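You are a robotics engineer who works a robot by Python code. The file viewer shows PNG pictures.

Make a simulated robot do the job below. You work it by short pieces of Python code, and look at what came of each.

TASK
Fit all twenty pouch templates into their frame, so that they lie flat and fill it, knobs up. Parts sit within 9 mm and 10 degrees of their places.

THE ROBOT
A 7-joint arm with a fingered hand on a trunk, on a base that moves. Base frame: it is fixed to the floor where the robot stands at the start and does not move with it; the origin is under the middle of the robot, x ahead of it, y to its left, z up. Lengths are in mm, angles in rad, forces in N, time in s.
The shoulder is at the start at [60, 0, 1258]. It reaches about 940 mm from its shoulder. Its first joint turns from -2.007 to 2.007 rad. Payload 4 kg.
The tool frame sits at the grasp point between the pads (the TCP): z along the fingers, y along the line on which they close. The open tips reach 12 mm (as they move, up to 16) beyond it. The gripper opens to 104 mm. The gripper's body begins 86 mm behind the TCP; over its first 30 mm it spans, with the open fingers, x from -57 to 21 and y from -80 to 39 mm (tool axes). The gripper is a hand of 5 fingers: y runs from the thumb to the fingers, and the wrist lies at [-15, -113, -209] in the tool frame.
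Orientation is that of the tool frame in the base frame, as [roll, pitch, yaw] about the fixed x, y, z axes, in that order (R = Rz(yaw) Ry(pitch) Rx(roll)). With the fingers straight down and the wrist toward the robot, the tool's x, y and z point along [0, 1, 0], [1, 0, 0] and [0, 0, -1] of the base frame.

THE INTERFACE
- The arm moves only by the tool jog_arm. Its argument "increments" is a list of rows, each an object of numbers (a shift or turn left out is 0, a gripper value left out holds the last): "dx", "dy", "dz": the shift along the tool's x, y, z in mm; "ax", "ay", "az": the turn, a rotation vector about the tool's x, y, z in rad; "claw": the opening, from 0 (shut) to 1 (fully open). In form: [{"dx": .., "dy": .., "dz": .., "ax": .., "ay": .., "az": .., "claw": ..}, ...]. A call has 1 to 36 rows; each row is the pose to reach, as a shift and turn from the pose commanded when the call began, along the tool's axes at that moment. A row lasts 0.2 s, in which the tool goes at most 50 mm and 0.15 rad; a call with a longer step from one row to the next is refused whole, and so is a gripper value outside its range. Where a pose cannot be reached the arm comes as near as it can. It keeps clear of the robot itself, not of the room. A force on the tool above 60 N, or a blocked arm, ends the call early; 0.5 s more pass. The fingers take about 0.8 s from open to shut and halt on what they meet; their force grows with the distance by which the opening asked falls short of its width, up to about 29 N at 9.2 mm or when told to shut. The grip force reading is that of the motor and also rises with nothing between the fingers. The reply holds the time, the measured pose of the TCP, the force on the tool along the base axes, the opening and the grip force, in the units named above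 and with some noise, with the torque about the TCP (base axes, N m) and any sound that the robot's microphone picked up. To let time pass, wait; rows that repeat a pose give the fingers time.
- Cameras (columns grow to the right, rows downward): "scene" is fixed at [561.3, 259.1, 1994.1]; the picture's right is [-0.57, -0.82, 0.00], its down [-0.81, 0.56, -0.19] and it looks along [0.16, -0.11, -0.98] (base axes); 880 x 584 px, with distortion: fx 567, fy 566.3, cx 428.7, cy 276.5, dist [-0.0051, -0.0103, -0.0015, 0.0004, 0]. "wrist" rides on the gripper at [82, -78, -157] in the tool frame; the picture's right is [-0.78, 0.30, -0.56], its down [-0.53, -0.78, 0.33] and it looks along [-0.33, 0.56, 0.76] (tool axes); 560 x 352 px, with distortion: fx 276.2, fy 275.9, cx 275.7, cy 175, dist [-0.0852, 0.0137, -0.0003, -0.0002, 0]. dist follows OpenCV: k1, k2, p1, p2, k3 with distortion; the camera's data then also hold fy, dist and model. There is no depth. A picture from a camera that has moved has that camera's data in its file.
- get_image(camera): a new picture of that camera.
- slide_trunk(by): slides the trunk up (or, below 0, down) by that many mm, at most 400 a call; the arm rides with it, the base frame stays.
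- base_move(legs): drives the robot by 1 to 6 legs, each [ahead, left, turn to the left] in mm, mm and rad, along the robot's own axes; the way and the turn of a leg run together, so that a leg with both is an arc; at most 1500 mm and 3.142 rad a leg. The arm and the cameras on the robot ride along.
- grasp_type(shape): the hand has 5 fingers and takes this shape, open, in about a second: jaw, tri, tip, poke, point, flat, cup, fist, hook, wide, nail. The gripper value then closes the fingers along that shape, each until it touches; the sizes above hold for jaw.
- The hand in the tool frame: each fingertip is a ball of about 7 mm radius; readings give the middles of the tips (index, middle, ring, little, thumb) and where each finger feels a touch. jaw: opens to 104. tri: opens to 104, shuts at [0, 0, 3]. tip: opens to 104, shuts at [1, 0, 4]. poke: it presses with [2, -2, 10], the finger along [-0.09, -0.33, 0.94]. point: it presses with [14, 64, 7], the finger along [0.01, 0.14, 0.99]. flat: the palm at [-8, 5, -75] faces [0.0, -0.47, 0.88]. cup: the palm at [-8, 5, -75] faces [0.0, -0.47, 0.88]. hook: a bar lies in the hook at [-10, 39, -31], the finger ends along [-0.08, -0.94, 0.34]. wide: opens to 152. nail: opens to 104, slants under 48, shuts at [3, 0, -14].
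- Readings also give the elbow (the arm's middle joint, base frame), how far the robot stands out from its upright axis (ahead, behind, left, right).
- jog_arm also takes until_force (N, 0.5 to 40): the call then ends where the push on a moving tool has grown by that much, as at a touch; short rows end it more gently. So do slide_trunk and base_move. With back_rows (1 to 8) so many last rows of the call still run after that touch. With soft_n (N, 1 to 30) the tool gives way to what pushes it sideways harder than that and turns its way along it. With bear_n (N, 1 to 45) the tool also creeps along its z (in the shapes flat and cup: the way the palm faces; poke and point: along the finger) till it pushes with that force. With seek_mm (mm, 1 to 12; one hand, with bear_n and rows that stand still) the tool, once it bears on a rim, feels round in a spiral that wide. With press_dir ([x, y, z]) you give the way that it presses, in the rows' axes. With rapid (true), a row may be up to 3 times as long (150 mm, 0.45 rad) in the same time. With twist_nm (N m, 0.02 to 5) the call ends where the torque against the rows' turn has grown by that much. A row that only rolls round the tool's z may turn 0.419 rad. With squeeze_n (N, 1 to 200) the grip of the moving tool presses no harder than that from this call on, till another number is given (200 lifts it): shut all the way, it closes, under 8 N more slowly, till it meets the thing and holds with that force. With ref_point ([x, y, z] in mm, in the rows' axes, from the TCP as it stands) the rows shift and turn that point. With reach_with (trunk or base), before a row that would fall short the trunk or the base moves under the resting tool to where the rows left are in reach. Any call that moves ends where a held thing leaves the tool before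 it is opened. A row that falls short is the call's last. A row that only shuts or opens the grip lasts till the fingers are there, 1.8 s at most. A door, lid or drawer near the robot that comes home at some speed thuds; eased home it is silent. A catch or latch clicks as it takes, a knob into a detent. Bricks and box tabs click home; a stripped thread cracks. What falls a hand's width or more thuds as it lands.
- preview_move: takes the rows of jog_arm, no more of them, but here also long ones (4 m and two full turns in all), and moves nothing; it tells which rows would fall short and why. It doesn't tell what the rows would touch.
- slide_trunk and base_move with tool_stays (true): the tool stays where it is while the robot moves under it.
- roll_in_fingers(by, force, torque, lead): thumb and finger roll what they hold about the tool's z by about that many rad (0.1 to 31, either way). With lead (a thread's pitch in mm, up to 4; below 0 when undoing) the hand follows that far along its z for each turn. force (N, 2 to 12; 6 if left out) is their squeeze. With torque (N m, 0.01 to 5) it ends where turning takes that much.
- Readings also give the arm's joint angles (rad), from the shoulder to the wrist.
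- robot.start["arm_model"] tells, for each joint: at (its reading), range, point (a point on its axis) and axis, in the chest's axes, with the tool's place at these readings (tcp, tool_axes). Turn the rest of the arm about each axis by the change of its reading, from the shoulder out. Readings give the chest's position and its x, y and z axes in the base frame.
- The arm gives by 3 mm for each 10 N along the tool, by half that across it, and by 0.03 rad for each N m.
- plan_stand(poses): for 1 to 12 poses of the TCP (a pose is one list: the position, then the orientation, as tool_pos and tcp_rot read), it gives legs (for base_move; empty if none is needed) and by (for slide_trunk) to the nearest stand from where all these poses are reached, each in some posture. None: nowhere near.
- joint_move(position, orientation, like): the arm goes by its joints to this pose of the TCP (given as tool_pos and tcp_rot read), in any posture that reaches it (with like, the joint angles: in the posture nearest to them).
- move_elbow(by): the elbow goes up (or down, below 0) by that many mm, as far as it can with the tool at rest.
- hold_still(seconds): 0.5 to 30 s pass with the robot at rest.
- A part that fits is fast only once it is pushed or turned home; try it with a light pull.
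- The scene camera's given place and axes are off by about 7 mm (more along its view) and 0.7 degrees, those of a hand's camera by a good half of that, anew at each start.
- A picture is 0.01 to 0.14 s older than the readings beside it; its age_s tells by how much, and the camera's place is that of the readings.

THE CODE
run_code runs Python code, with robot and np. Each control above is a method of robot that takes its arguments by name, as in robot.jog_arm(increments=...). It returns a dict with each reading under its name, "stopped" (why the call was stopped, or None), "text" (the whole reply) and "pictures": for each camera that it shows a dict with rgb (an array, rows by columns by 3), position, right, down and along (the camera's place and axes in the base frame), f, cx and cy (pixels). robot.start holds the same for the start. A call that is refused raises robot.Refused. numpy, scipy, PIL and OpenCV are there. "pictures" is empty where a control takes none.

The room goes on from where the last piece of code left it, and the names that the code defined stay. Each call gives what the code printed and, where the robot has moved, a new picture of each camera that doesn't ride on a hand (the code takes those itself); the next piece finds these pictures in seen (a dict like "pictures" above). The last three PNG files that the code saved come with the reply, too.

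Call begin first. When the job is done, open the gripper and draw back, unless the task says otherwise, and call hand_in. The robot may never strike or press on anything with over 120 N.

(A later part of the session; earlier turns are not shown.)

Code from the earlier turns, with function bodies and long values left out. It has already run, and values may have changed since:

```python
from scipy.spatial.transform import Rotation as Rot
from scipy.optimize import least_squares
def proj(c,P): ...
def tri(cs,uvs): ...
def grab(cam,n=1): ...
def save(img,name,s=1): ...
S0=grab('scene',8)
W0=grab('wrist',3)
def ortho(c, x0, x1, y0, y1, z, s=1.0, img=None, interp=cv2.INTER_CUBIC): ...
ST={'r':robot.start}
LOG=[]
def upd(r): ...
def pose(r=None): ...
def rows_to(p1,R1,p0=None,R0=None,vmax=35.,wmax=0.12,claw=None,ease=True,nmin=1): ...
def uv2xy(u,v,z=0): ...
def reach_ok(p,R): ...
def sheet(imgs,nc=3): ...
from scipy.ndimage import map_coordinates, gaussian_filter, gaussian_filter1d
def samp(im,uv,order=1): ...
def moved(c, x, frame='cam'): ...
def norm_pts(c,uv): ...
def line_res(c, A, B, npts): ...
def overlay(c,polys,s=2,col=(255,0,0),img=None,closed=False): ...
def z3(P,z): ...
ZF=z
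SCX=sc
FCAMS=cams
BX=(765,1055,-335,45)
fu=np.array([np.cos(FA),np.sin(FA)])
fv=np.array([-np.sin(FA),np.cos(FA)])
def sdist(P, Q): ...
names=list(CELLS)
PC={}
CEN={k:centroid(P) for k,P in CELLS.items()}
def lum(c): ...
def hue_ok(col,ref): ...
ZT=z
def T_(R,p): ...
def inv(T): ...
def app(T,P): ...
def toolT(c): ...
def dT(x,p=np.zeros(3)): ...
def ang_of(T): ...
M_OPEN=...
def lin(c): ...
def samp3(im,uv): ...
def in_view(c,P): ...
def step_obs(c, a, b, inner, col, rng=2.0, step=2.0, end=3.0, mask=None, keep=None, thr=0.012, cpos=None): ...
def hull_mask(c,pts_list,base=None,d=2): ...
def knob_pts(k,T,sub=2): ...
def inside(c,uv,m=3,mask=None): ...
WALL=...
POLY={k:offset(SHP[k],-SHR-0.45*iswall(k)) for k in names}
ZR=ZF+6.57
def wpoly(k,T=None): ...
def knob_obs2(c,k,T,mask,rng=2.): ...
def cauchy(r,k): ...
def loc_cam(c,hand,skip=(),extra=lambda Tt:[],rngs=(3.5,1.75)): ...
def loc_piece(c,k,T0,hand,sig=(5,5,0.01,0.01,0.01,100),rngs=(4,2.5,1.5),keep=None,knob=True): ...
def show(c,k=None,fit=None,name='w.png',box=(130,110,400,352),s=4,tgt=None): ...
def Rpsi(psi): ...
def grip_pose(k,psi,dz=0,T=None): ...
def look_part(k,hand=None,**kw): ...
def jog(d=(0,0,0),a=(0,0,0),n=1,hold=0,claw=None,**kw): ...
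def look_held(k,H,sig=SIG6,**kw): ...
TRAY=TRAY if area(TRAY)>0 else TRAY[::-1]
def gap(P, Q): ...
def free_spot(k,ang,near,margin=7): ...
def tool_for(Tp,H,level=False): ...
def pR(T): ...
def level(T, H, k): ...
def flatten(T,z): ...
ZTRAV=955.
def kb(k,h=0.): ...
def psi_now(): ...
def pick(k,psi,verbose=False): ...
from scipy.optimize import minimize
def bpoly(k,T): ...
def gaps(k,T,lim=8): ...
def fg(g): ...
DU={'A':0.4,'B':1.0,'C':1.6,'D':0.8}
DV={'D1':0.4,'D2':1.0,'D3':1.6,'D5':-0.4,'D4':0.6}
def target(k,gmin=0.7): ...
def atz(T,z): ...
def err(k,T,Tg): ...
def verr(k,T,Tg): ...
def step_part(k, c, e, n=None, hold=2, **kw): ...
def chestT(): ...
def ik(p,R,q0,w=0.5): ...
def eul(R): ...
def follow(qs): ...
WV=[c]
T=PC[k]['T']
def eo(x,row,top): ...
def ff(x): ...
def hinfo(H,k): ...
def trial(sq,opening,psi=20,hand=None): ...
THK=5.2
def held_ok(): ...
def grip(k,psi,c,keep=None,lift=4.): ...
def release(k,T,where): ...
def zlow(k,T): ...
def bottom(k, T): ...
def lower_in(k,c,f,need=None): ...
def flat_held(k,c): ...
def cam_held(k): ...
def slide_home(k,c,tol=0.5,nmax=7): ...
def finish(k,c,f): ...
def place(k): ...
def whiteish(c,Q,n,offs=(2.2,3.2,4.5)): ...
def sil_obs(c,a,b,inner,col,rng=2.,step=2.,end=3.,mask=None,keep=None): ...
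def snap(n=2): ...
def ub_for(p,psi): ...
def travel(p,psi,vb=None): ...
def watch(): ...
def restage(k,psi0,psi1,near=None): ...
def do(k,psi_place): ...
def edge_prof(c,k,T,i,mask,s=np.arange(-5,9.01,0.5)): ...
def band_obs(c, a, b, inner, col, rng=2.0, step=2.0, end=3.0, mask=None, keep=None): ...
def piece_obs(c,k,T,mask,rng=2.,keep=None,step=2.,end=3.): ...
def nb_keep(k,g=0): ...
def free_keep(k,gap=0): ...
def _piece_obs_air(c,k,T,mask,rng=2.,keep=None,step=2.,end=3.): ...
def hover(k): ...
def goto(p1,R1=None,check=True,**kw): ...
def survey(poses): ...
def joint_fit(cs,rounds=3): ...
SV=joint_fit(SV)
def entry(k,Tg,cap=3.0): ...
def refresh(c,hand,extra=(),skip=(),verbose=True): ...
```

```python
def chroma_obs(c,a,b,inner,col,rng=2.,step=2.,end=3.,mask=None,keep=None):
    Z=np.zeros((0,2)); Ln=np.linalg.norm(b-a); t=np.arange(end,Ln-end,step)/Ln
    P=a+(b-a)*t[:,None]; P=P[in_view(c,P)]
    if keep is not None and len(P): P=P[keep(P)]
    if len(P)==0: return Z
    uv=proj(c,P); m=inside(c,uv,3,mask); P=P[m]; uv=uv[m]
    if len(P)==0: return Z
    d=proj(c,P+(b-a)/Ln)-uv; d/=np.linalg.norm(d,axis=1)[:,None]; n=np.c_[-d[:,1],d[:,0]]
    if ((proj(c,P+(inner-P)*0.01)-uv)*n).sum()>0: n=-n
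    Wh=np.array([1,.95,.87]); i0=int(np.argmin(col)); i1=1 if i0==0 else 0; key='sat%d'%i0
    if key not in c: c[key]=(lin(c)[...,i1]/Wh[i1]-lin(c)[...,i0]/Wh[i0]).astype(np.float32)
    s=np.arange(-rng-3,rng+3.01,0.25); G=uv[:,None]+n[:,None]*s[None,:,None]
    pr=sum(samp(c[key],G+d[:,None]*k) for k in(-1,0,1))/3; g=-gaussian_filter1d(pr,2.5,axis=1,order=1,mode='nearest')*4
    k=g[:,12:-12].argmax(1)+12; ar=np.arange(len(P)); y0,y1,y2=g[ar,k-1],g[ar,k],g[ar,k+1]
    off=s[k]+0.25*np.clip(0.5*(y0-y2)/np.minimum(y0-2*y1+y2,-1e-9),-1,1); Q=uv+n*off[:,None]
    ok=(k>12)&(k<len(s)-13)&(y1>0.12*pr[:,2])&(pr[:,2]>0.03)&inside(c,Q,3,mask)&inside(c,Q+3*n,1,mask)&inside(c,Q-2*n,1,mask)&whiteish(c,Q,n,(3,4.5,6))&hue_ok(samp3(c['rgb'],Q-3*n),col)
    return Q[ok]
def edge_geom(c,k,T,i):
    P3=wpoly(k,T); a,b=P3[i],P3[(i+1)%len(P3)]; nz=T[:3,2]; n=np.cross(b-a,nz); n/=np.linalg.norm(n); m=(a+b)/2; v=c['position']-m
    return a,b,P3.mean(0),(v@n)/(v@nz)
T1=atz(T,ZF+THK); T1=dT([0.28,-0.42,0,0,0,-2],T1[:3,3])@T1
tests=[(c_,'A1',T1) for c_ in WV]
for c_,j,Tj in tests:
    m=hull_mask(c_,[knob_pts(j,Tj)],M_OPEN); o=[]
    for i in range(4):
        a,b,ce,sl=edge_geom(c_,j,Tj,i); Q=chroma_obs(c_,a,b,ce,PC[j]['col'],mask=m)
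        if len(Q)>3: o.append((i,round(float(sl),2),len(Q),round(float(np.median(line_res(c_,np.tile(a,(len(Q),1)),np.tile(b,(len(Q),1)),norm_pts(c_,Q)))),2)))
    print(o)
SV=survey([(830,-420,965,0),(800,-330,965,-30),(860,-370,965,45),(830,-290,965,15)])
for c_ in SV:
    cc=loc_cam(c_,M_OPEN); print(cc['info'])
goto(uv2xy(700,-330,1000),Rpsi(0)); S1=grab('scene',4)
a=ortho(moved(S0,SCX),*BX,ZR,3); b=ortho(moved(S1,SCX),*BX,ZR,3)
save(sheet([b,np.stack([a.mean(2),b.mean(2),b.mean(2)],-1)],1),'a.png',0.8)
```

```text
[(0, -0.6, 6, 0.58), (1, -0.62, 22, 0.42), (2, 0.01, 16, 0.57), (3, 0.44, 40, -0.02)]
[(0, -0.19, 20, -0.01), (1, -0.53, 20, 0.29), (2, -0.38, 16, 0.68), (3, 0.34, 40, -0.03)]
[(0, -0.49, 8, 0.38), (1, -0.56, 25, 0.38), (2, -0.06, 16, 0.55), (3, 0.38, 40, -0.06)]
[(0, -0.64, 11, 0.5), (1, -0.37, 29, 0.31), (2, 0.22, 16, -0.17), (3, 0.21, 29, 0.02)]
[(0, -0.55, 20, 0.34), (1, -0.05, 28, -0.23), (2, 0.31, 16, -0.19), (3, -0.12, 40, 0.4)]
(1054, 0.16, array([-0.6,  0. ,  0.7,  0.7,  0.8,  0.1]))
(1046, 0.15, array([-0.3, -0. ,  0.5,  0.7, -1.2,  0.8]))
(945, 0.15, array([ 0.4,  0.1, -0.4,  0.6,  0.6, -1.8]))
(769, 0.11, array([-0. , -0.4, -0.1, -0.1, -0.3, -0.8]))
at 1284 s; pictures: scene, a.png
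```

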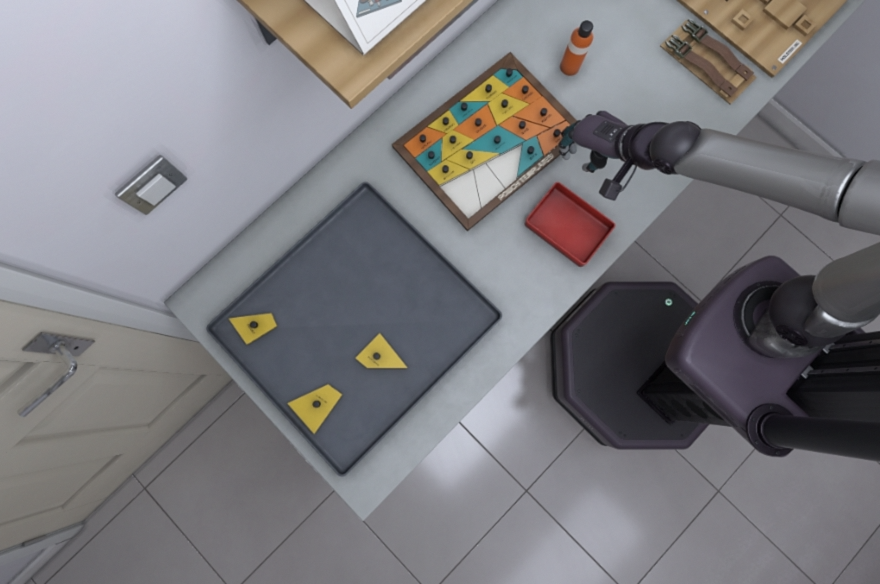

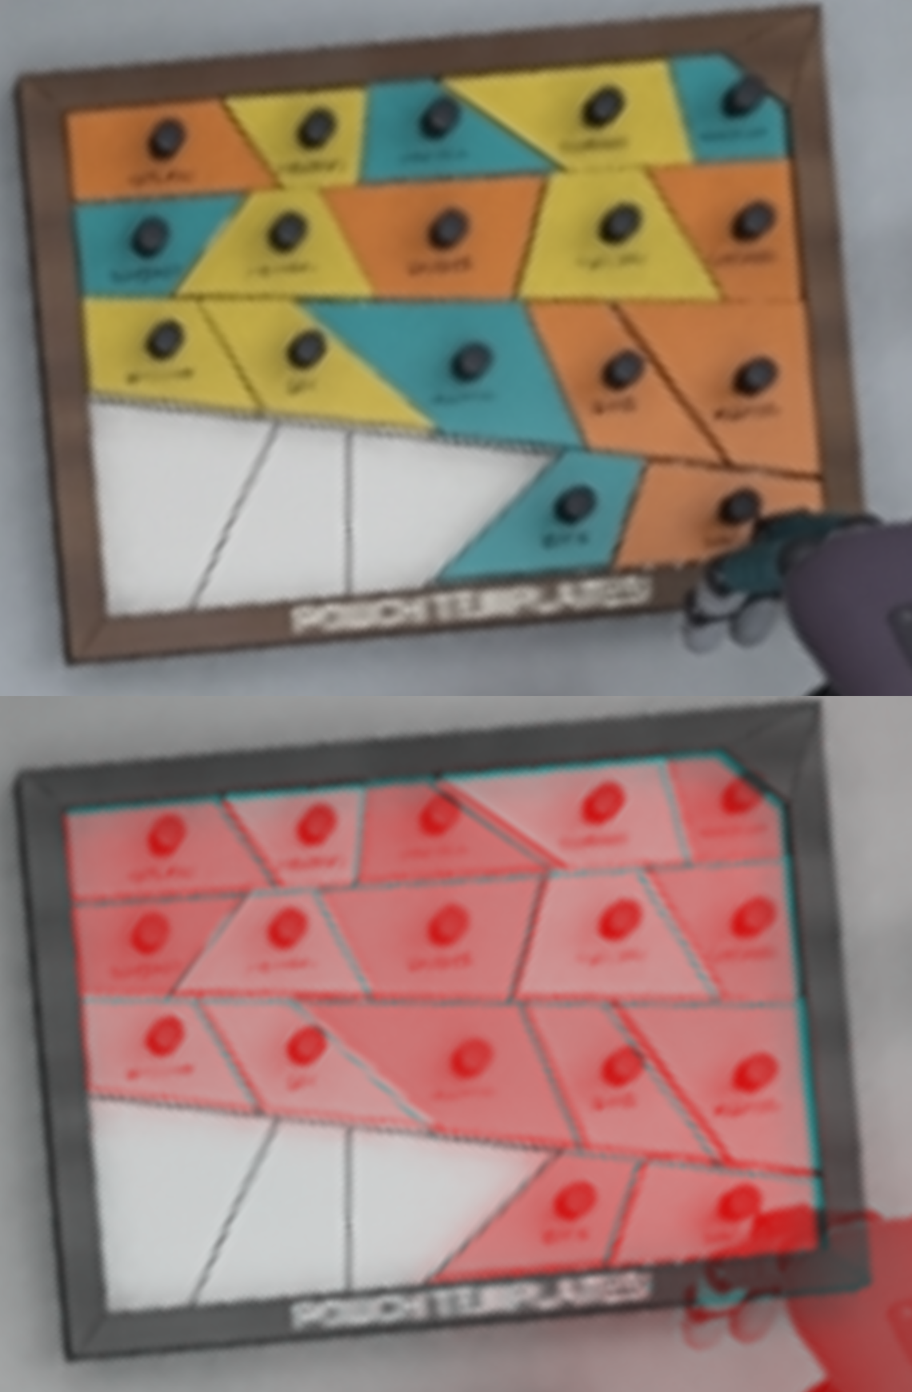

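```python
def piece_obs(c,k,T,mask,rng=2.,keep=None,step=2.,end=3.):
    Pl=z3(POLY[k],0); P3=app(T,Pl); A=[];B=[];Q=[];I=[]; col=PC[k]['col']; nz=T[:3,2]
    floor=abs(T[2,3]-ZF-THK)<2.5 and sdist(WALL,T[None,:2,3])[0]<0
    ontray=sdist(TRAY,P3[:,:2]).max()<10 and T[2,3]<ZT+45
    if ontray: return _piece_obs_air(c,k,T,mask,rng,keep,step,end)
    if not in_view(c,P3).all(): return None
    oth=[wpoly(j)[:,:2] for j in names if j!=k and PC[j]['where']=='frame' and np.linalg.norm(PC[j]['T'][:2,3]-T[:2,3])<130]
    def near(P,g=3.2):
        ok=sdist(WALL,P[:,:2])>-g
        for O in oth: ok|=sdist(O,P[:,:2])<g
        return ok
    for i in range(len(P3)):
        i2=(i+1)%len(P3); a,b,ce,sl=edge_geom(c,k,T,i); n=np.cross(b-a,nz); n/=np.linalg.norm(n)
        m=(a+b)/2; u0=proj(c,m); d2=proj(c,m+(b-a)*0.01)-u0; d2/=np.linalg.norm(d2); n2=np.array([-d2[1],d2[0]])
        if (proj(c,m+n)-u0)@n2<0: n2=-n2
        band=(proj(c,m-nz*THK)-u0)@n2; cb=n2*(0.4 if sl<-0.1 else 0.15); top=[]
        if floor:
            top.append(band_obs(c,a,b,ce,col,rng,step,end,mask,None if band>1.3 else near))
            if band<=1.3: top.append(chroma_obs(c,a,b,ce,col,rng,step,end,mask,lambda P:~near(P,4.5))-cb)
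        else:
            q=step_obs(c,a,b,ce,col,rng,step,end,mask)
            if len(q):
                white=whiteish(c,q+n2*max(band,0),n2); fall=samp(lum(c),q-2*n2)-samp(lum(c),q+1.5*n2); side=hue_ok(samp3(c['rgb'],q+n2*band*0.55),col)
                top.append(q[((band<0.7)&~white)|((band>2.5)&side&(fall>18))])
            if band<0.7: top.append(chroma_obs(c,a,b,ce,col,rng,step,end,mask)-cb)
            else:
                dz=np.array([0,0,-THK]); qs,_=sil_obs(c,app(T,Pl[i]+dz),app(T,Pl[i2]+dz),app(T,Pl.mean(0)+dz),col,rng,step*1.5,end,mask)
                qs=qs-n2*0.2; A+=[Pl[i]+dz]*len(qs);B+=[Pl[i2]+dz]*len(qs);Q+=list(qs);I+=[i]*len(qs)
        for q in top: A+=[Pl[i]]*len(q);B+=[Pl[i2]]*len(q);Q+=list(q);I+=[i]*len(q)
    if not Q: return None
    return np.array(A),np.array(B),norm_pts(c,np.array(Q)),np.array(Q),np.array(I)
def slide_home(k,c,tol=0.55,nmax=6):
    Tg=PC[k]['Tg']; z0=toolT(c)[2,3]
    for i in range(nmax+1):
        f=flat_held(k,c); e=err(k,f['T'],Tg); ve=verr(k,f['T'],Tg); F=np.array(ST['r']['force'])
        print('  slide',e.round(1),'verr %.2f'%ve,'n',f['n'],'mad',f['mad'],'F',F)
        if i and np.hypot(F[0],F[1])>2.2:
            F=np.array(upd(robot.hold_still(seconds=0.6))['mean force'])
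            if np.hypot(F[0],F[1])>1.6: print('  held from the side',F); step_part(k,c,np.r_[0.15*F[:2],0,0],hold=1); c=cam_held(k); f=flat_held(k,c); break
        if ve<tol+0.08*max(0,i-2) or i==nmax: break
        e[2]=np.clip(z0+0.1-toolT(c)[2,3],-0.5,0.5); gain=0.8 if ve<1.5 else 0.9; e[[0,1,3]]*=gain
        r=step_part(k,c,e,n=max(1,int(ve/1.0)),hold=1,until_force=3.)
        if r['stopped']: print('  contact',r['force'])
        c=cam_held(k)
    ST['im_s']=show(c,k,f,None,box=(170,140,370,330),s=3,tgt=Tg); return c,f
PC['D5']['T'][:2,3]-=fv*1.2
SV=joint_fit(SV,4)
save(sheet([overlay(SV[i],[wpoly(j) for j in names if j[0] in 'CD' and PC[j]['where']=='frame'],3,closed=True)[150:,:1100] for i in(0,2)],2),'a.png',0.85)
```

```text
0 {'A1': 0.31, 'A2': 0.07, 'A3': 0.26, 'A4': 0.16, 'A5': 0.45, 'B1': 0.26, 'B2': 0.05, 'B3': 0.24, 'B4': 0.12, 'B5': 0.79, 'C1': 0.14, 'C2': 0.14, 'C3': 0.22, 'C4': 0.37, 'C5': 0.96, 'D4': 0.11, 'D5': 0.56}
1 {'A1': 0.06, 'A2': 0.0, 'A3': 0.01, 'A4': 0.02, 'A5': 0.05, 'B1': 0.02, 'B2': 0.01, 'B3': 0.03, 'B4': 0.01, 'B5': 0.06, 'C1': 0.01, 'C2': 0.01, 'C3': 0.03, 'C4': 0.04, 'C5': 0.07, 'D4': 0.03, 'D5': 0.06}
2 {'A1': 0.02, 'A2': 0.0, 'A3': 0.01, 'A4': 0.01, 'A5': 0.02, 'B1': 0.01, 'B2': 0.01, 'B3': 0.01, 'B4': 0.02, 'B5': 0.02, 'C1': 0.01, 'C2': 0.01, 'C3': 0.02, 'C4': 0.02, 'C5': 0.02, 'D4': 0.03, 'D5': 0.02}
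3 {'A1': 0.0, 'A2': 0.0, 'A3': 0.01, 'A4': 0.01, 'A5': 0.01, 'B1': 0.0, 'B2': 0.01, 'B3': 0.01, 'B4': 0.01, 'B5': 0.01, 'C1': 0.01, 'C2': 0.01, 'C3': 0.01, 'C4': 0.02, 'C5': 0.02, 'D4': 0.01, 'D5': 0.02}
[(1037, 0.13), (1034, 0.13), (934, 0.12), (779, 0.09)]
A1 [0.72 0.12] -0.04 deg (206, 0.21) {'w3': 0.54, 'w4': 1.15, 'A2': 1.2, 'B1': 0.57, 'B2': 0.44}
A2 [ 0.36 -0.  ] -1.15 deg (284, 0.12) {'w3': 0.17, 'A1': 1.2, 'A3': 1.22, 'B2': 0.07, 'B3': 0.03}
A3 [ 1.63 -0.19] -0.03 deg (243, 0.18) {'w3': -0.26, 'A2': 1.22, 'A4': 0.96, 'B3': 1.73, 'B4': 1.43}
A4 [ 0.64 -0.61] -0.37 deg (226, 0.15) {'w3': 0.26, 'A3': 0.96, 'A5': 1.73, 'B4': 0.42, 'B5': 0.08}
A5 [ 1.22 -0.68] -0.86 deg (58, 0.19) {'w1': 0.48, 'w2': -0.3, 'w3': -0.29, 'A4': 1.73, 'B5': 1.55}
B1 [1.58 0.01] 0.13 deg (226, 0.23) {'w4': 1.26, 'A1': 0.57, 'B2': 1.58, 'C1': 1.38}
B2 [ 1.83 -0.55] -0.19 deg (415, 0.09) {'A1': 0.44, 'A2': 0.07, 'B1': 1.58, 'B3': 0.26, 'C1': 2.08, 'C2': 1.32, 'C3': 2.53}
B3 [1.38 0.63] -0.11 deg (343, 0.15) {'A2': 0.03, 'A3': 1.73, 'B2': 0.26, 'B4': 2.3, 'C3': 1.82}
B4 [ 1.59 -0.34] -0.23 deg (330, 0.11) {'A3': 1.43, 'A4': 0.42, 'B3': 2.3, 'B5': 0.85, 'C3': 2.21, 'C4': 1.39, 'C5': 0.59}
B5 [1.18 0.07] -1.13 deg (170, 0.17) {'w1': 0.76, 'A4': 0.08, 'A5': 1.55, 'B4': 0.85, 'C5': -0.06}
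C1 [1.42 0.55] -0.27 deg (375, 0.11) {'w4': 0.69, 'B1': 1.38, 'B2': 2.08, 'C2': 1.2}
C2 [2.03 0.7 ] 0.49 deg (501, 0.12) {'B2': 1.32, 'C1': 1.2, 'C3': 0.32}
C3 [0.89 0.55] 0.36 deg (520, 0.22) {'B2': 2.53, 'B3': 1.82, 'B4': 2.21, 'C2': 0.32, 'C4': 1.73, 'D4': 0.87}
C4 [1.78 0.36] 0.55 deg (424, 0.14) {'B4': 1.39, 'C3': 1.73, 'C5': 2.1, 'D4': 1.39, 'D5': 3.02}
C5 [ 2.3  -0.62] -0.19 deg (380, 0.17) {'w1': 0.38, 'B4': 0.59, 'B5': -0.06, 'C4': 2.1, 'D5': 3.33}
D4 [ 1.61 -0.51] -0.22 deg (500, 0.13) {'w0': 2.6, 'C3': 0.87, 'C4': 1.39, 'D5': 2.32}
D5 [ 0.06 -0.96] 0.05 deg (250, 0.13) {'w0': 0.87, 'w1': 0.36, 'C4': 3.02, 'C5': 3.33, 'D4': 2.32}
at 1284 s; pictures: a.png
```

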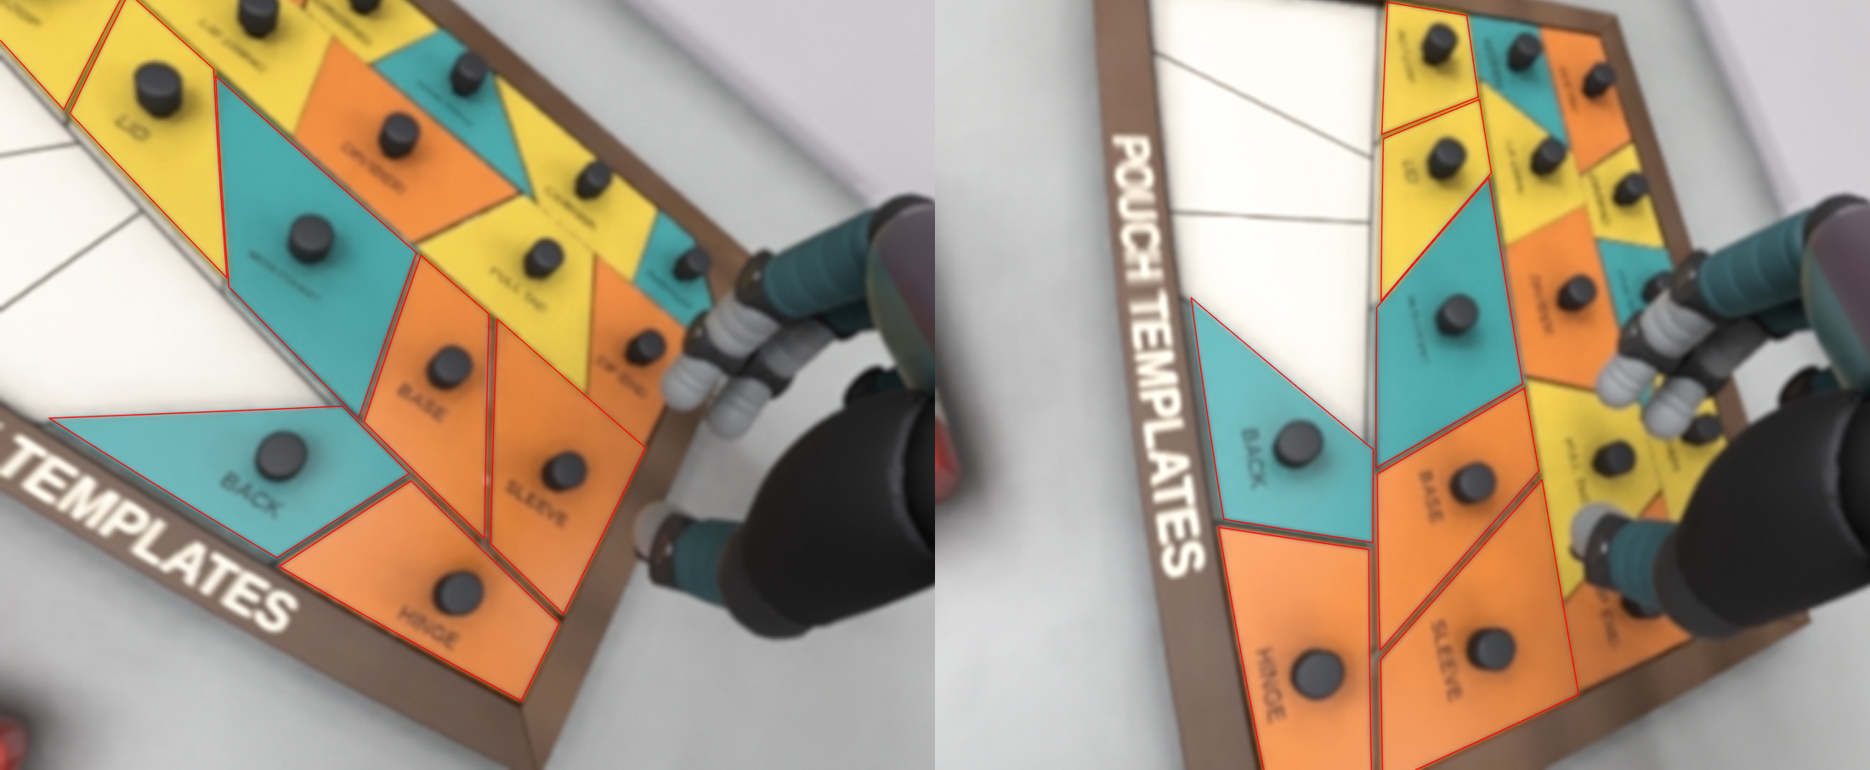

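```python
def adjust(k,psi,Tg=None):
    PC[k]['Tg']=target(k) if Tg is None else Tg; print('adjust',k,PC[k]['Tg'][:2,3]-CEN[k],fg(gaps(k,PC[k]['Tg'])))
    p,R=grip_pose(k,psi); travel(p,psi); goto(p+[0,0,22],R,vmax=15); watch()
    c,f=look_part(k,rngs=(2,1.5)); assert f['mad']<0.25; PC[k]['T']=f['T']
    grip(k,psi,c,lift=0); ST['im_h']=ST['im']
    c,f=slide_home(k,cam_held(k)); c,f=finish(k,c,f)
    save(sheet([ST['im_h'],ST['im_s'],ST['im_r']],3),k+'.png'); return c,f
DU['D']=0.2; DV['D4']=-2.2
c,f=adjust('D4',0)
```

```text
adjust D4 [ 0.45 -2.01] {'w0': 1.35, 'C3': 1.84, 'C4': 2.32, 'D5': 0.7}
picked D4 w 2.2 ff 4.0 [0.45 0.71 2.69] tilt [-3.  4.] ang 103.03 turned -54 n [ 0  0 35 39] mad 0.05
  slide [-1.  -2.2 -0.  56.9] verr 5.49 n [ 0  0 35 39] mad 0.05 F [1.1 0.4 1.1]
  slide [ 0.  -0.6 -0.  13.4] verr 1.22 n [ 0  0 34 40] mad 0.08 F [-0.3 -0.3 -0.2]
  slide [0.  1.2 0.  3.9] verr 1.31 n [ 0  0 32 38] mad 0.05 F [-0.1 -0.4  0. ]
  slide [ 0.4  0.8  0.  -0.8] verr 0.89 n [ 0  0 32 38] mad 0.03 F [-0.5  1.   0.3]
  slide [0.5 0.6 0.  1.3] verr 0.85 n [ 0  0 32 38] mad 0.05 F [-0.3 -1.5  1.2]
  slide [0.3 0.8 0.  2.7] verr 0.92 n [ 0  0 31 38] mad 0.06 F [ 0.2 -0.4 -0.5]
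  slide [-0.7 -1.8 -0.  -0.7] verr 1.93 n [ 0  0 33 38] mad 0.06 F [-0.7 -0.2 -0.8]
placed D4 release shift [-0.2 -0.5  0.  23.2] off cell [ 0.88 -0.85] 1.42 deg verr 2.21 {'w0': 0.62, 'C3': 1.38, 'C4': 1.43, 'D5': 1.69} n [ 6 18 42 44] mad 0.14
at 1301 s; pictures: scene, D4.png
```

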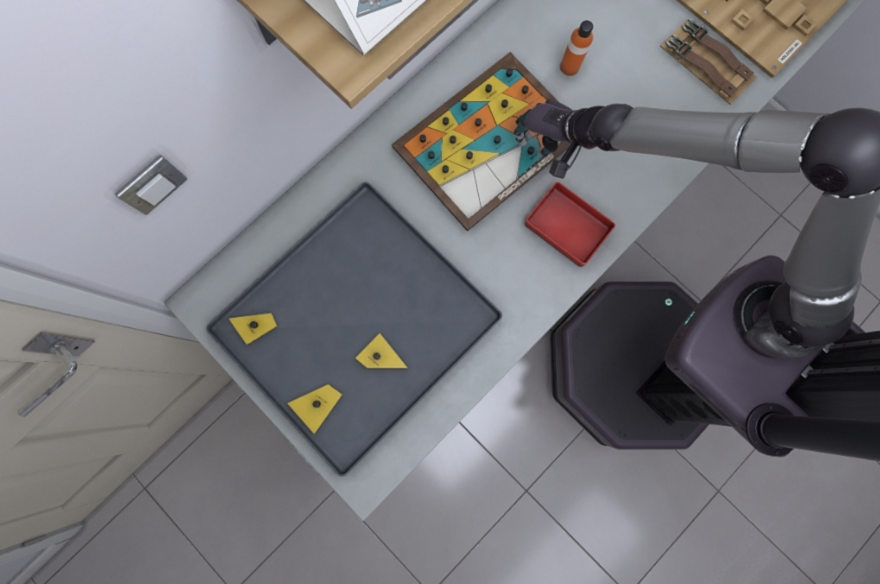

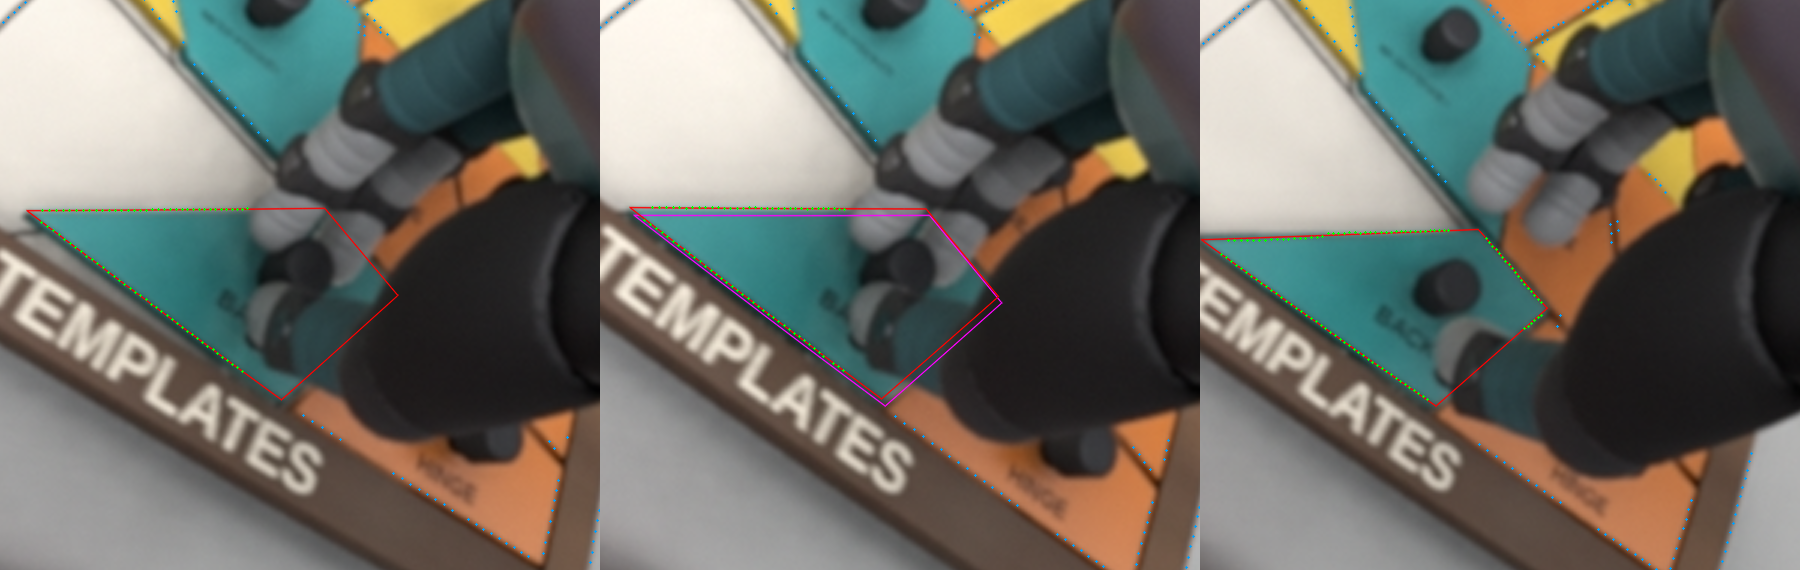

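```python
DU['D']=0.6; DV['D3']=-2.8
_target=target
def target(k,gmin=0.7): return _target(k,0.15 if k in('D3','D2') else gmin)
c,f=do('D3',20)
```

```text
picked D3 w 3.4 ff 3.1 [-0.31  2.76  3.6 ] tilt [-23.  -3.] ang 123.09 turned -60 n [10  0 34 17] mad 0.14
  refreshed {'C1': 0.25, 'C2': 0.17, 'D4': 0.19}
target D3 psi 24 [ 1.09 -2.5 ] 0.31 deg {'w0': 1.59, 'C2': 2.4, 'C3': 0.9, 'D4': 0.15} entry [-0.17 15.19] {'w0': 2.77, 'C2': 4.21, 'C3': 2.77}
  hover [ 0.7 15.1  0.   9. ] dz -25.4 gap -0.94 n [ 6  0 32 29] mad 0.12 tilt [ -7. -19.] (526, 0.09)
  hover [ 0.8 -0.2  0.  -4. ] dz 0.7 gap 1.90 n [ 8  0 33 23] mad 0.06 tilt [  5. -20.] (465, 0.1)
  down: left -0.4 F [0.2, -0.5, -0.7] stopped
  slide [  0.  -14.8  -0.   -6.7] verr 15.02 n [ 9  0 33 17] mad 0.04 F [ 0.2 -0.5 -0.7]
  slide [ 0.1 -2.1  0.  14.7] verr 2.58 n [ 9  0 33 17] mad 0.05 F [0.7 0.3 1.7]
  slide [-0.4  0.3 -0.   9.9] verr 0.91 n [ 9  0 33 17] mad 0.05 F [-0.3  0.1  0. ]
  slide [-0.1  0.  -0.   3.1] verr 0.22 n [ 9  0 33 17] mad 0.06 F [-0.4 -0.4  0.1]
placed D3 release shift [-0.6 -0.2 -0.  23.6] off cell [ 0.64 -2.63] 1.49 deg verr 1.40 {'w0': 0.44, 'C2': 3.01, 'C3': 0.3, 'D4': 0.83} n [15 20 41 17] mad 0.09
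at 1345 s; pictures: scene, D3.png
```

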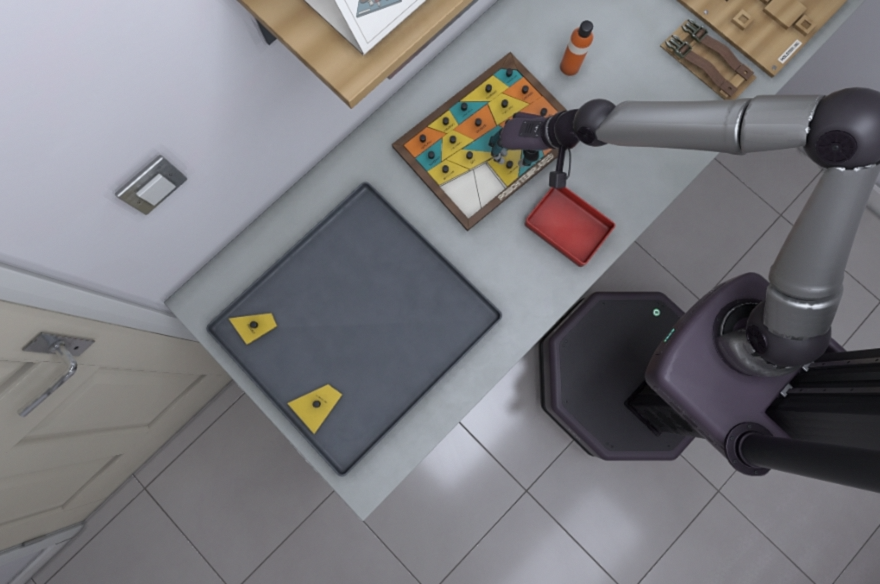

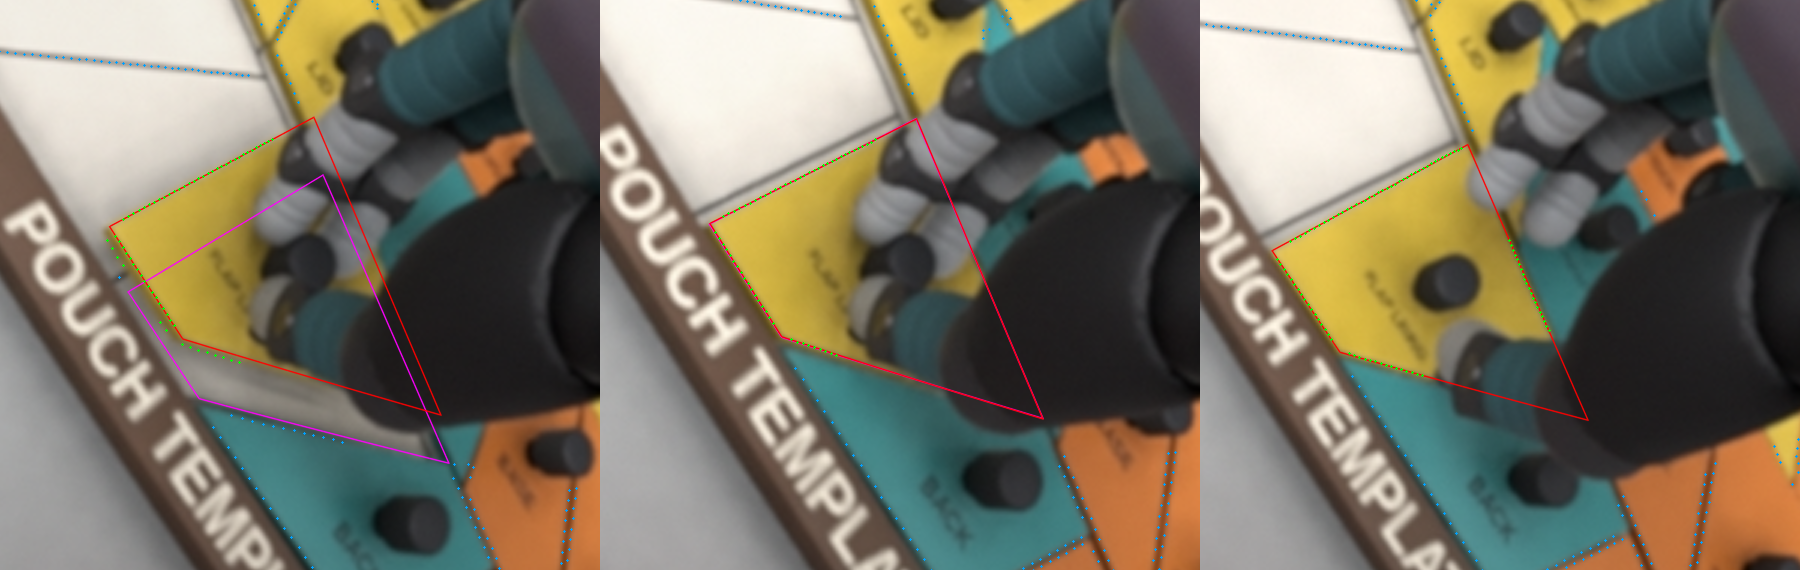

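```python
DV['D2']=-3.8; DU['D']=0.5
c,f=do('D2',27)
```

```text
few map points 0
part was off by [-0.8   0.19  0.   -0.    0.   -3.09]
few map points 0
few map points 0
few map points 0
few map points 0
picked D2 w 5.9 ff 3.8 [-0.36  1.16  2.78] tilt [-1. 11.] ang 127.79 turned -15 n [12  0 30 40] mad 0.04
  refreshed {'D3': 0.15}
target D2 psi 28 [ 0.84 -3.31] 0.30 deg {'w0': 1.41, 'C2': 2.02, 'D3': 0.14} entry [ 0.4  10.25] {'w0': 2.72, 'C1': 2.97, 'C2': 2.73}
  hover [-0.4 11.4  0.  -9.5] dz -23.6 gap -0.74 n [12  0 31 63] mad 0.06 tilt [-15.  10.] (361, 0.13)
  hover [ -0.2  -0.6   0.  -28.2] dz -0.6 gap 1.76 n [10  0 32 66] mad 0.06 tilt [-3. 16.] (316, 0.11)
  hover [-0.9 -0.2  0.  -3.1] dz 0.5 gap 1.93 n [12  0 32 66] mad 0.05 tilt [ 1. 20.] (315, 0.12)
  down: left -0.8 F [0.2, 0.4, 1.0] stopped
  slide [ -0.8 -10.4   0.1  56.6] verr 12.98 n [12  0 31 40] mad 0.05 F [0.2 0.4 1. ]
  slide [ 0.1 -0.5  0.1 -9.4] verr 0.90 n [12  0 30 40] mad 0.07 F [ 1.1 -0.3  0.2]
  slide [ 0.  -0.7  0.1 -9.3] verr 1.04 n [12  0 30 40] mad 0.07 F [0.2 0.4 0.6]
  slide [-0.5 -0.7  0.1 -5.5] verr 1.10 n [12  0 30 40] mad 0.09 F [0.2 0.4 0.1]
  slide [-0.3  0.2  0.1 -7.3] verr 0.61 n [12  0 30 40] mad 0.07 F [ 0.6  0.2 -0.5]
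placed D2 release shift [-0.2 -0.2 -0.  -3. ] off cell [ 0.95 -3.69] 0.54 deg verr 0.55 {'w0': 1.31, 'C2': 1.89, 'D3': -0.08} n [14 10 45 40] mad 0.08
at 1392 s; pictures: scene, D2.png
```

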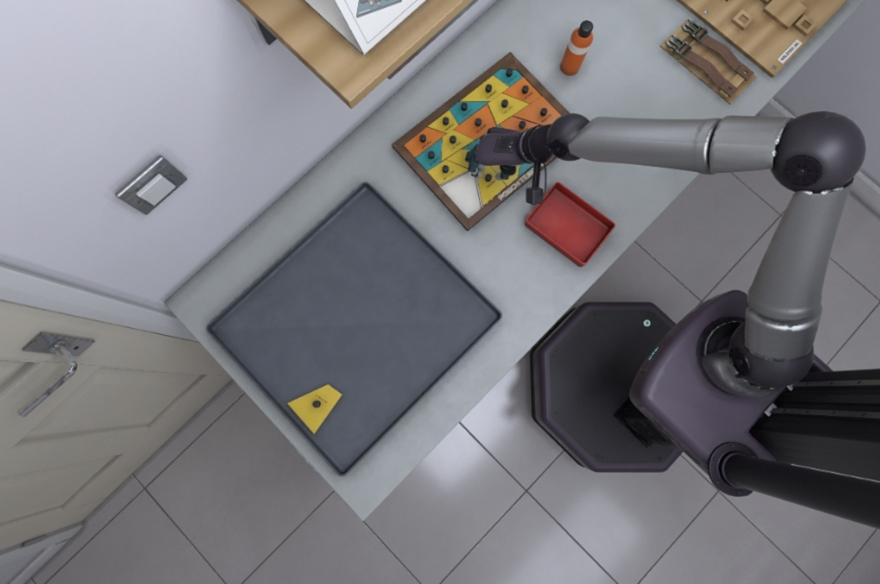

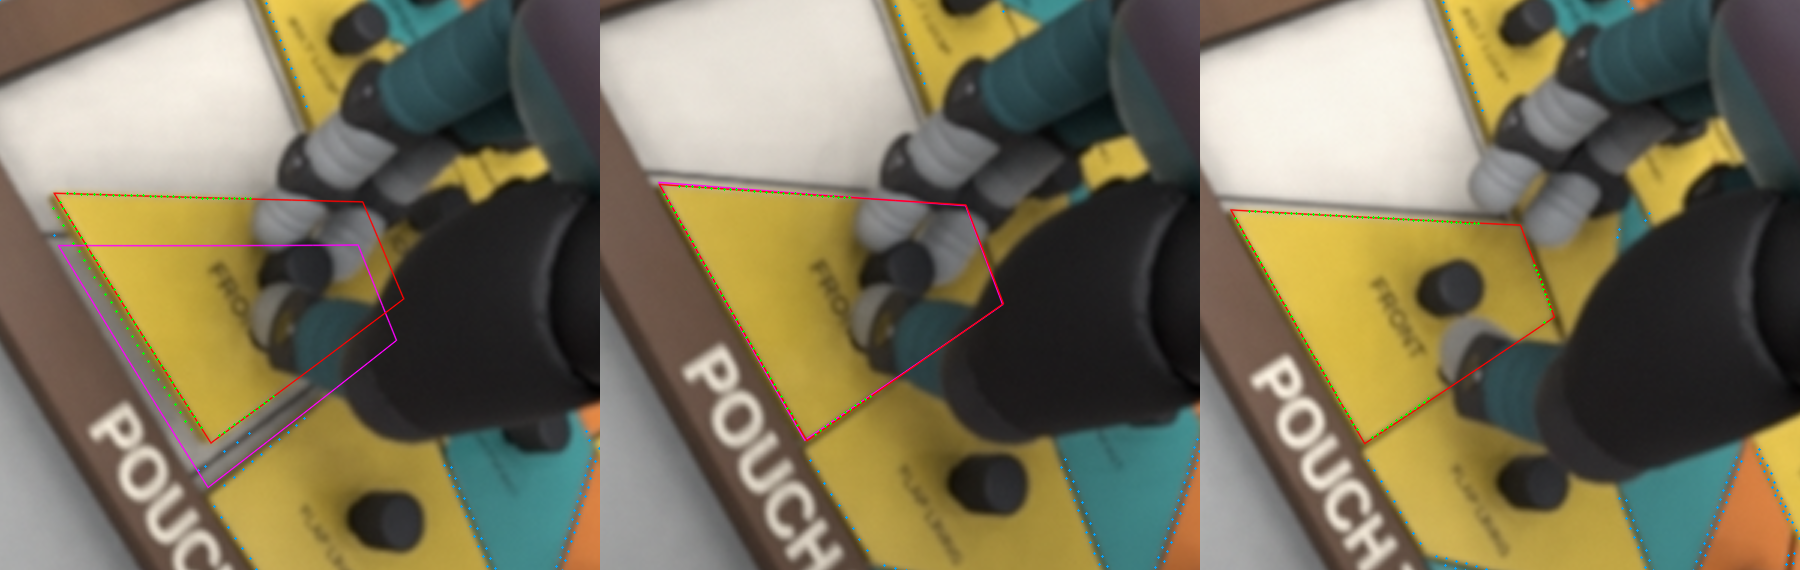

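```python
SV=survey([(850,-260,958,10),(820,-230,958,-30),(880,-250,960,50)])
for j in names: PC[j]['Tkeep']=PC[j]['T'].copy()
SV=joint_fit(SV,3)
c,f=restage('D1',45,-20,near=(760,300))
k='D1'; DV['D1']=-1.2; DU['D']=0.7
pick(k,10+np.degrees(ang_of(PC[k]['T']))); c,f=hover(k); print(c['info'],c['sd'],f['n'],f['mad'],hinfo(PC[k]['H'],k)); show(c,k,f,box=(60,40,400,352),s=3,tgt=PC[k]['Te'])
```

```text
0 {'A1': 0.46, 'A2': 0.24, 'A3': 0.42, 'A4': 0.86, 'B1': 0.33, 'B2': 0.17, 'B3': 0.5, 'B4': 0.23, 'C1': 0.33, 'C2': 0.32, 'C3': 1.81, 'C4': 0.34, 'C5': 1.13, 'D2': 0.34, 'D3': 0.37, 'D4': 1.97}
1 {'A1': 0.05, 'A2': 0.01, 'A3': 0.04, 'A4': 0.15, 'B1': 0.02, 'B2': 0.04, 'B3': 0.1, 'B4': 0.14, 'C1': 0.03, 'C2': 0.05, 'C3': 0.19, 'C4': 0.14, 'C5': 0.28, 'D2': 0.06, 'D3': 0.1, 'D4': 0.14}
2 {'A1': 0.03, 'A2': 0.03, 'A3': 0.03, 'A4': 0.07, 'B1': 0.03, 'B2': 0.04, 'B3': 0.09, 'B4': 0.06, 'C1': 0.03, 'C2': 0.04, 'C3': 0.1, 'C4': 0.08, 'C5': 0.08, 'D2': 0.04, 'D3': 0.06, 'D4': 0.07}
[(772, 0.14), (755, 0.14), (711, 0.13)]
A1 [0.67 0.12] -0.41 deg (232, 0.2) {'w3': 0.34, 'w4': 1.03, 'A2': 1.36, 'B1': -0.02, 'B2': 0.01}
A2 [0.18 0.01] -1.29 deg (136, 0.16) {'w3': 0.27, 'A1': 1.36, 'A3': 1.1, 'B2': -0.23, 'B3': -0.31}
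A3 [ 1.82 -0.23] 0.27 deg (115, 0.2) {'w3': -0.43, 'A2': 1.1, 'A4': 1.07, 'B3': 1.65, 'B4': 2.04}
A4 [ 0.64 -1.58] -0.29 deg (45, 0.08) {'w3': 0.44, 'A3': 1.07, 'A5': 0.75, 'B4': 0.58, 'B5': 0.06}
A5 [ 1.22 -0.68] -0.86 deg (58, 0.19) {'w1': 0.48, 'w2': -0.3, 'w3': -0.29, 'A4': 0.75, 'B5': 1.55}
B1 [1.72 0.  ] 0.36 deg (230, 0.15) {'w4': 1.2, 'A1': -0.02, 'B2': 1.68, 'C1': 1.33}
B2 [ 1.92 -0.61] -0.09 deg (274, 0.1) {'A1': 0.01, 'A2': -0.23, 'B1': 1.68, 'B3': 0.31, 'C1': 2.02, 'C2': 1.29, 'C3': 2.77}
B3 [1.29 0.35] -0.49 deg (177, 0.19) {'A2': -0.31, 'A3': 1.65, 'B2': 0.31, 'B4': 1.99, 'C3': 1.09}
B4 [ 1.42 -0.39] -0.25 deg (52, 0.04) {'A3': 2.04, 'A4': 0.58, 'B3': 1.99, 'B5': 0.9, 'C3': 1.54, 'C4': 1.08, 'C5': 0.89}
B5 [1.18 0.07] -1.13 deg (170, 0.17) {'w1': 0.76, 'A4': 0.06, 'A5': 1.55, 'B4': 0.9, 'C5': -0.15}
C1 [1.51 0.48] -0.27 deg (333, 0.14) {'w4': 0.77, 'B1': 1.33, 'B2': 2.02, 'C2': 1.17}
C2 [2.17 0.7 ] 0.49 deg (359, 0.14) {'B2': 1.29, 'C1': 1.17, 'C3': 1.01, 'D2': 2.23, 'D3': 3.15}
C3 [ 1.14 -1.02] 0.88 deg (279, 0.25) {'B2': 2.77, 'B3': 1.09, 'B4': 1.54, 'C2': 1.01, 'C4': -0.08, 'D3': 1.28, 'D4': 3.08}
C4 [1.89 0.31] 0.24 deg (92, 0.14) {'B4': 1.08, 'C3': -0.08, 'C5': 1.77, 'D4': 2.59, 'D5': 3.05}
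C5 [ 1.94 -0.74] 0.85 deg (50, 0.11) {'w1': -0.28, 'B4': 0.89, 'B5': -0.15, 'C4': 1.77, 'D5': 3.16}
D2 [ 0.71 -3.87] 0.67 deg (411, 0.15) {'w0': 0.95, 'C2': 2.23, 'D3': 0.3}
D3 [ 0.58 -3.09] 1.37 deg (310, 0.13) {'w0': 0.41, 'C2': 3.15, 'C3': 1.28, 'D2': 0.3, 'D4': 1.24}
D4 [ 0.05 -2.14] 0.65 deg (102, 0.07) {'w0': 0.39, 'C3': 3.08, 'C4': 2.59, 'D3': 1.24, 'D5': 0.34}
D5 [ 0.06 -0.96] 0.05 deg (250, 0.13) {'w0': 0.87, 'w1': 0.36, 'C4': 3.05, 'C5': 3.16, 'D4': 0.34}
few map points 0
few map points 0
few map points 0
few map points 0
picked D1 w 6.1 ff 4.2 [0.7  1.44 2.37] tilt [-7. -4.] ang 40.46 turned -17 n [ 0 45 57 16] mad 0.05
few map points 0
few map points 0
few map points 0
restaged D1 [760.84 301.14] ang 39.6 0.07 [18 47 57 14]
few map points 0
part was off by [-0.52 -0.66  0.    0.   -0.   -1.47]
few map points 0
few map points 0
picked D1 w 2.3 ff 3.9 [-0.63  1.54  3.1 ] tilt [ 4. 12.] ang 109.61 turned 7 n [13  5 57 20] mad 0.06
  refreshed {}
target D1 psi 10 [ 0.8  -1.13] 0.00 deg {'w0': 1.78, 'w4': 2.39, 'C1': 1.69, 'C2': 2.42, 'D2': 3.53} entry [-0.23 -0.31] {'w0': 1.53, 'w4': 2.68, 'C1': 1.88, 'C2': 2.61, 'D2': 3.15}
(221, 0.23, array([-0.3,  0.3, -0.1,  0.5, -0.2,  0.2])) [0.19 0.23 0.27 1.04 1.07 1.15] [ 0  5 28 20] 0.06 [-0.42  1.41  3.13] tilt [1. 8.] ang 109.65
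at 1453 s; pictures: scene, w.png
```

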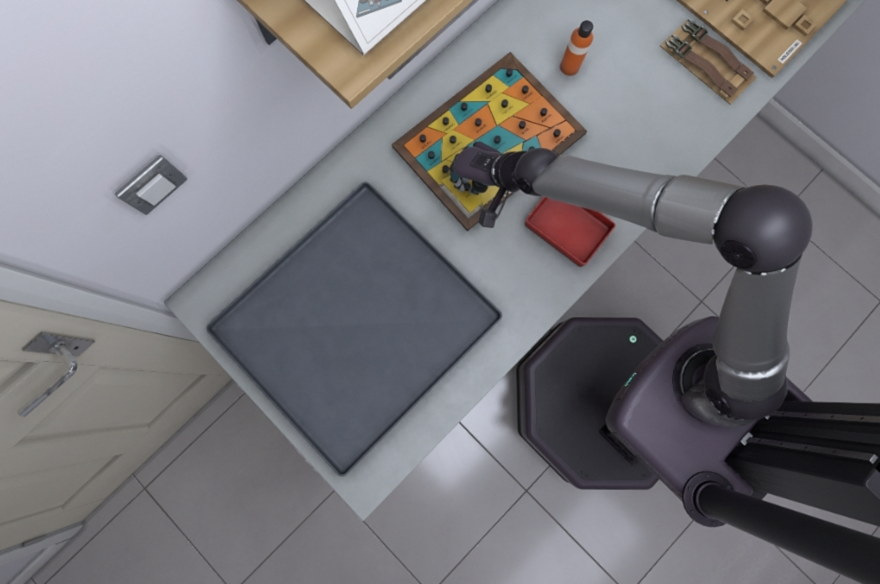

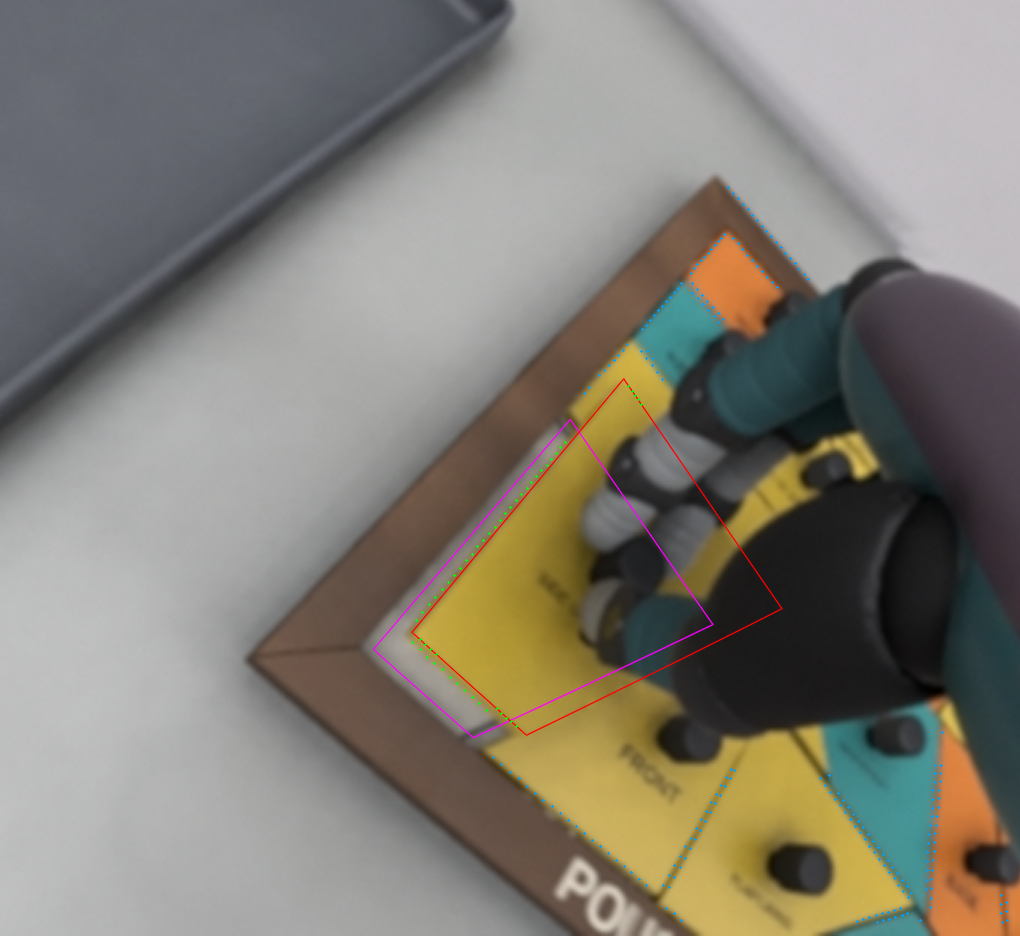

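```python
PC[k]['Te'][:2,3]+=0.15*fu; PC[k]['Tg']=PC[k]['Te'].copy(); print(fg(gaps(k,PC[k]['Te'])))
for attempt in range(3):
    c,left=lower_in(k,c,f,need=1.0)
    if left<1.8: break
    print('landed on an edge; up again'); jog((0,0,-6),n=3,hold=1)
    c,f=look_held(k,PC[k]['H'],sig=(1,1,0.4,20,20,50),rngs=(2.5,1.5)); PC[k]['H']=inv(toolT(c))@f['T']
if left<1.8:
    f=flat_held(k,c); print(err(k,f['T'],PC[k]['Tg']),f['n'],f['mad'],fg(gaps(k,f['T'])))
save(sheet([ST['im_h'],show(c,k,f,None,box=(170,140,370,330),s=3)],2),'w.png',1.4)
```

```text
{'w0': 1.68, 'w4': 2.68, 'C1': 1.73, 'C2': 2.46, 'D2': 3.23}
  hover [ 1.8 -1.4  0.   1.8] dz -25.2 gap 0.03 n [ 0  5 28 20] mad 0.06 tilt [8. 3.] (221, 0.23)
  hover [ 0.2  0.2  0.  -4.7] dz 0.1 gap 1.29 n [13  5  0 20] mad 0.04 tilt [9. 3.] (182, 0.17)
  down: left 0.0 F [0.0, 0.5, 0.4] stopped
[-0.29  0.22 -0.01  7.31] [ 0  4 53 20] 0.05 {'w0': 1.91, 'w4': 2.63, 'C1': 1.47, 'C2': 2.39, 'D2': 2.76}
at 1457 s; pictures: scene, w.png
```

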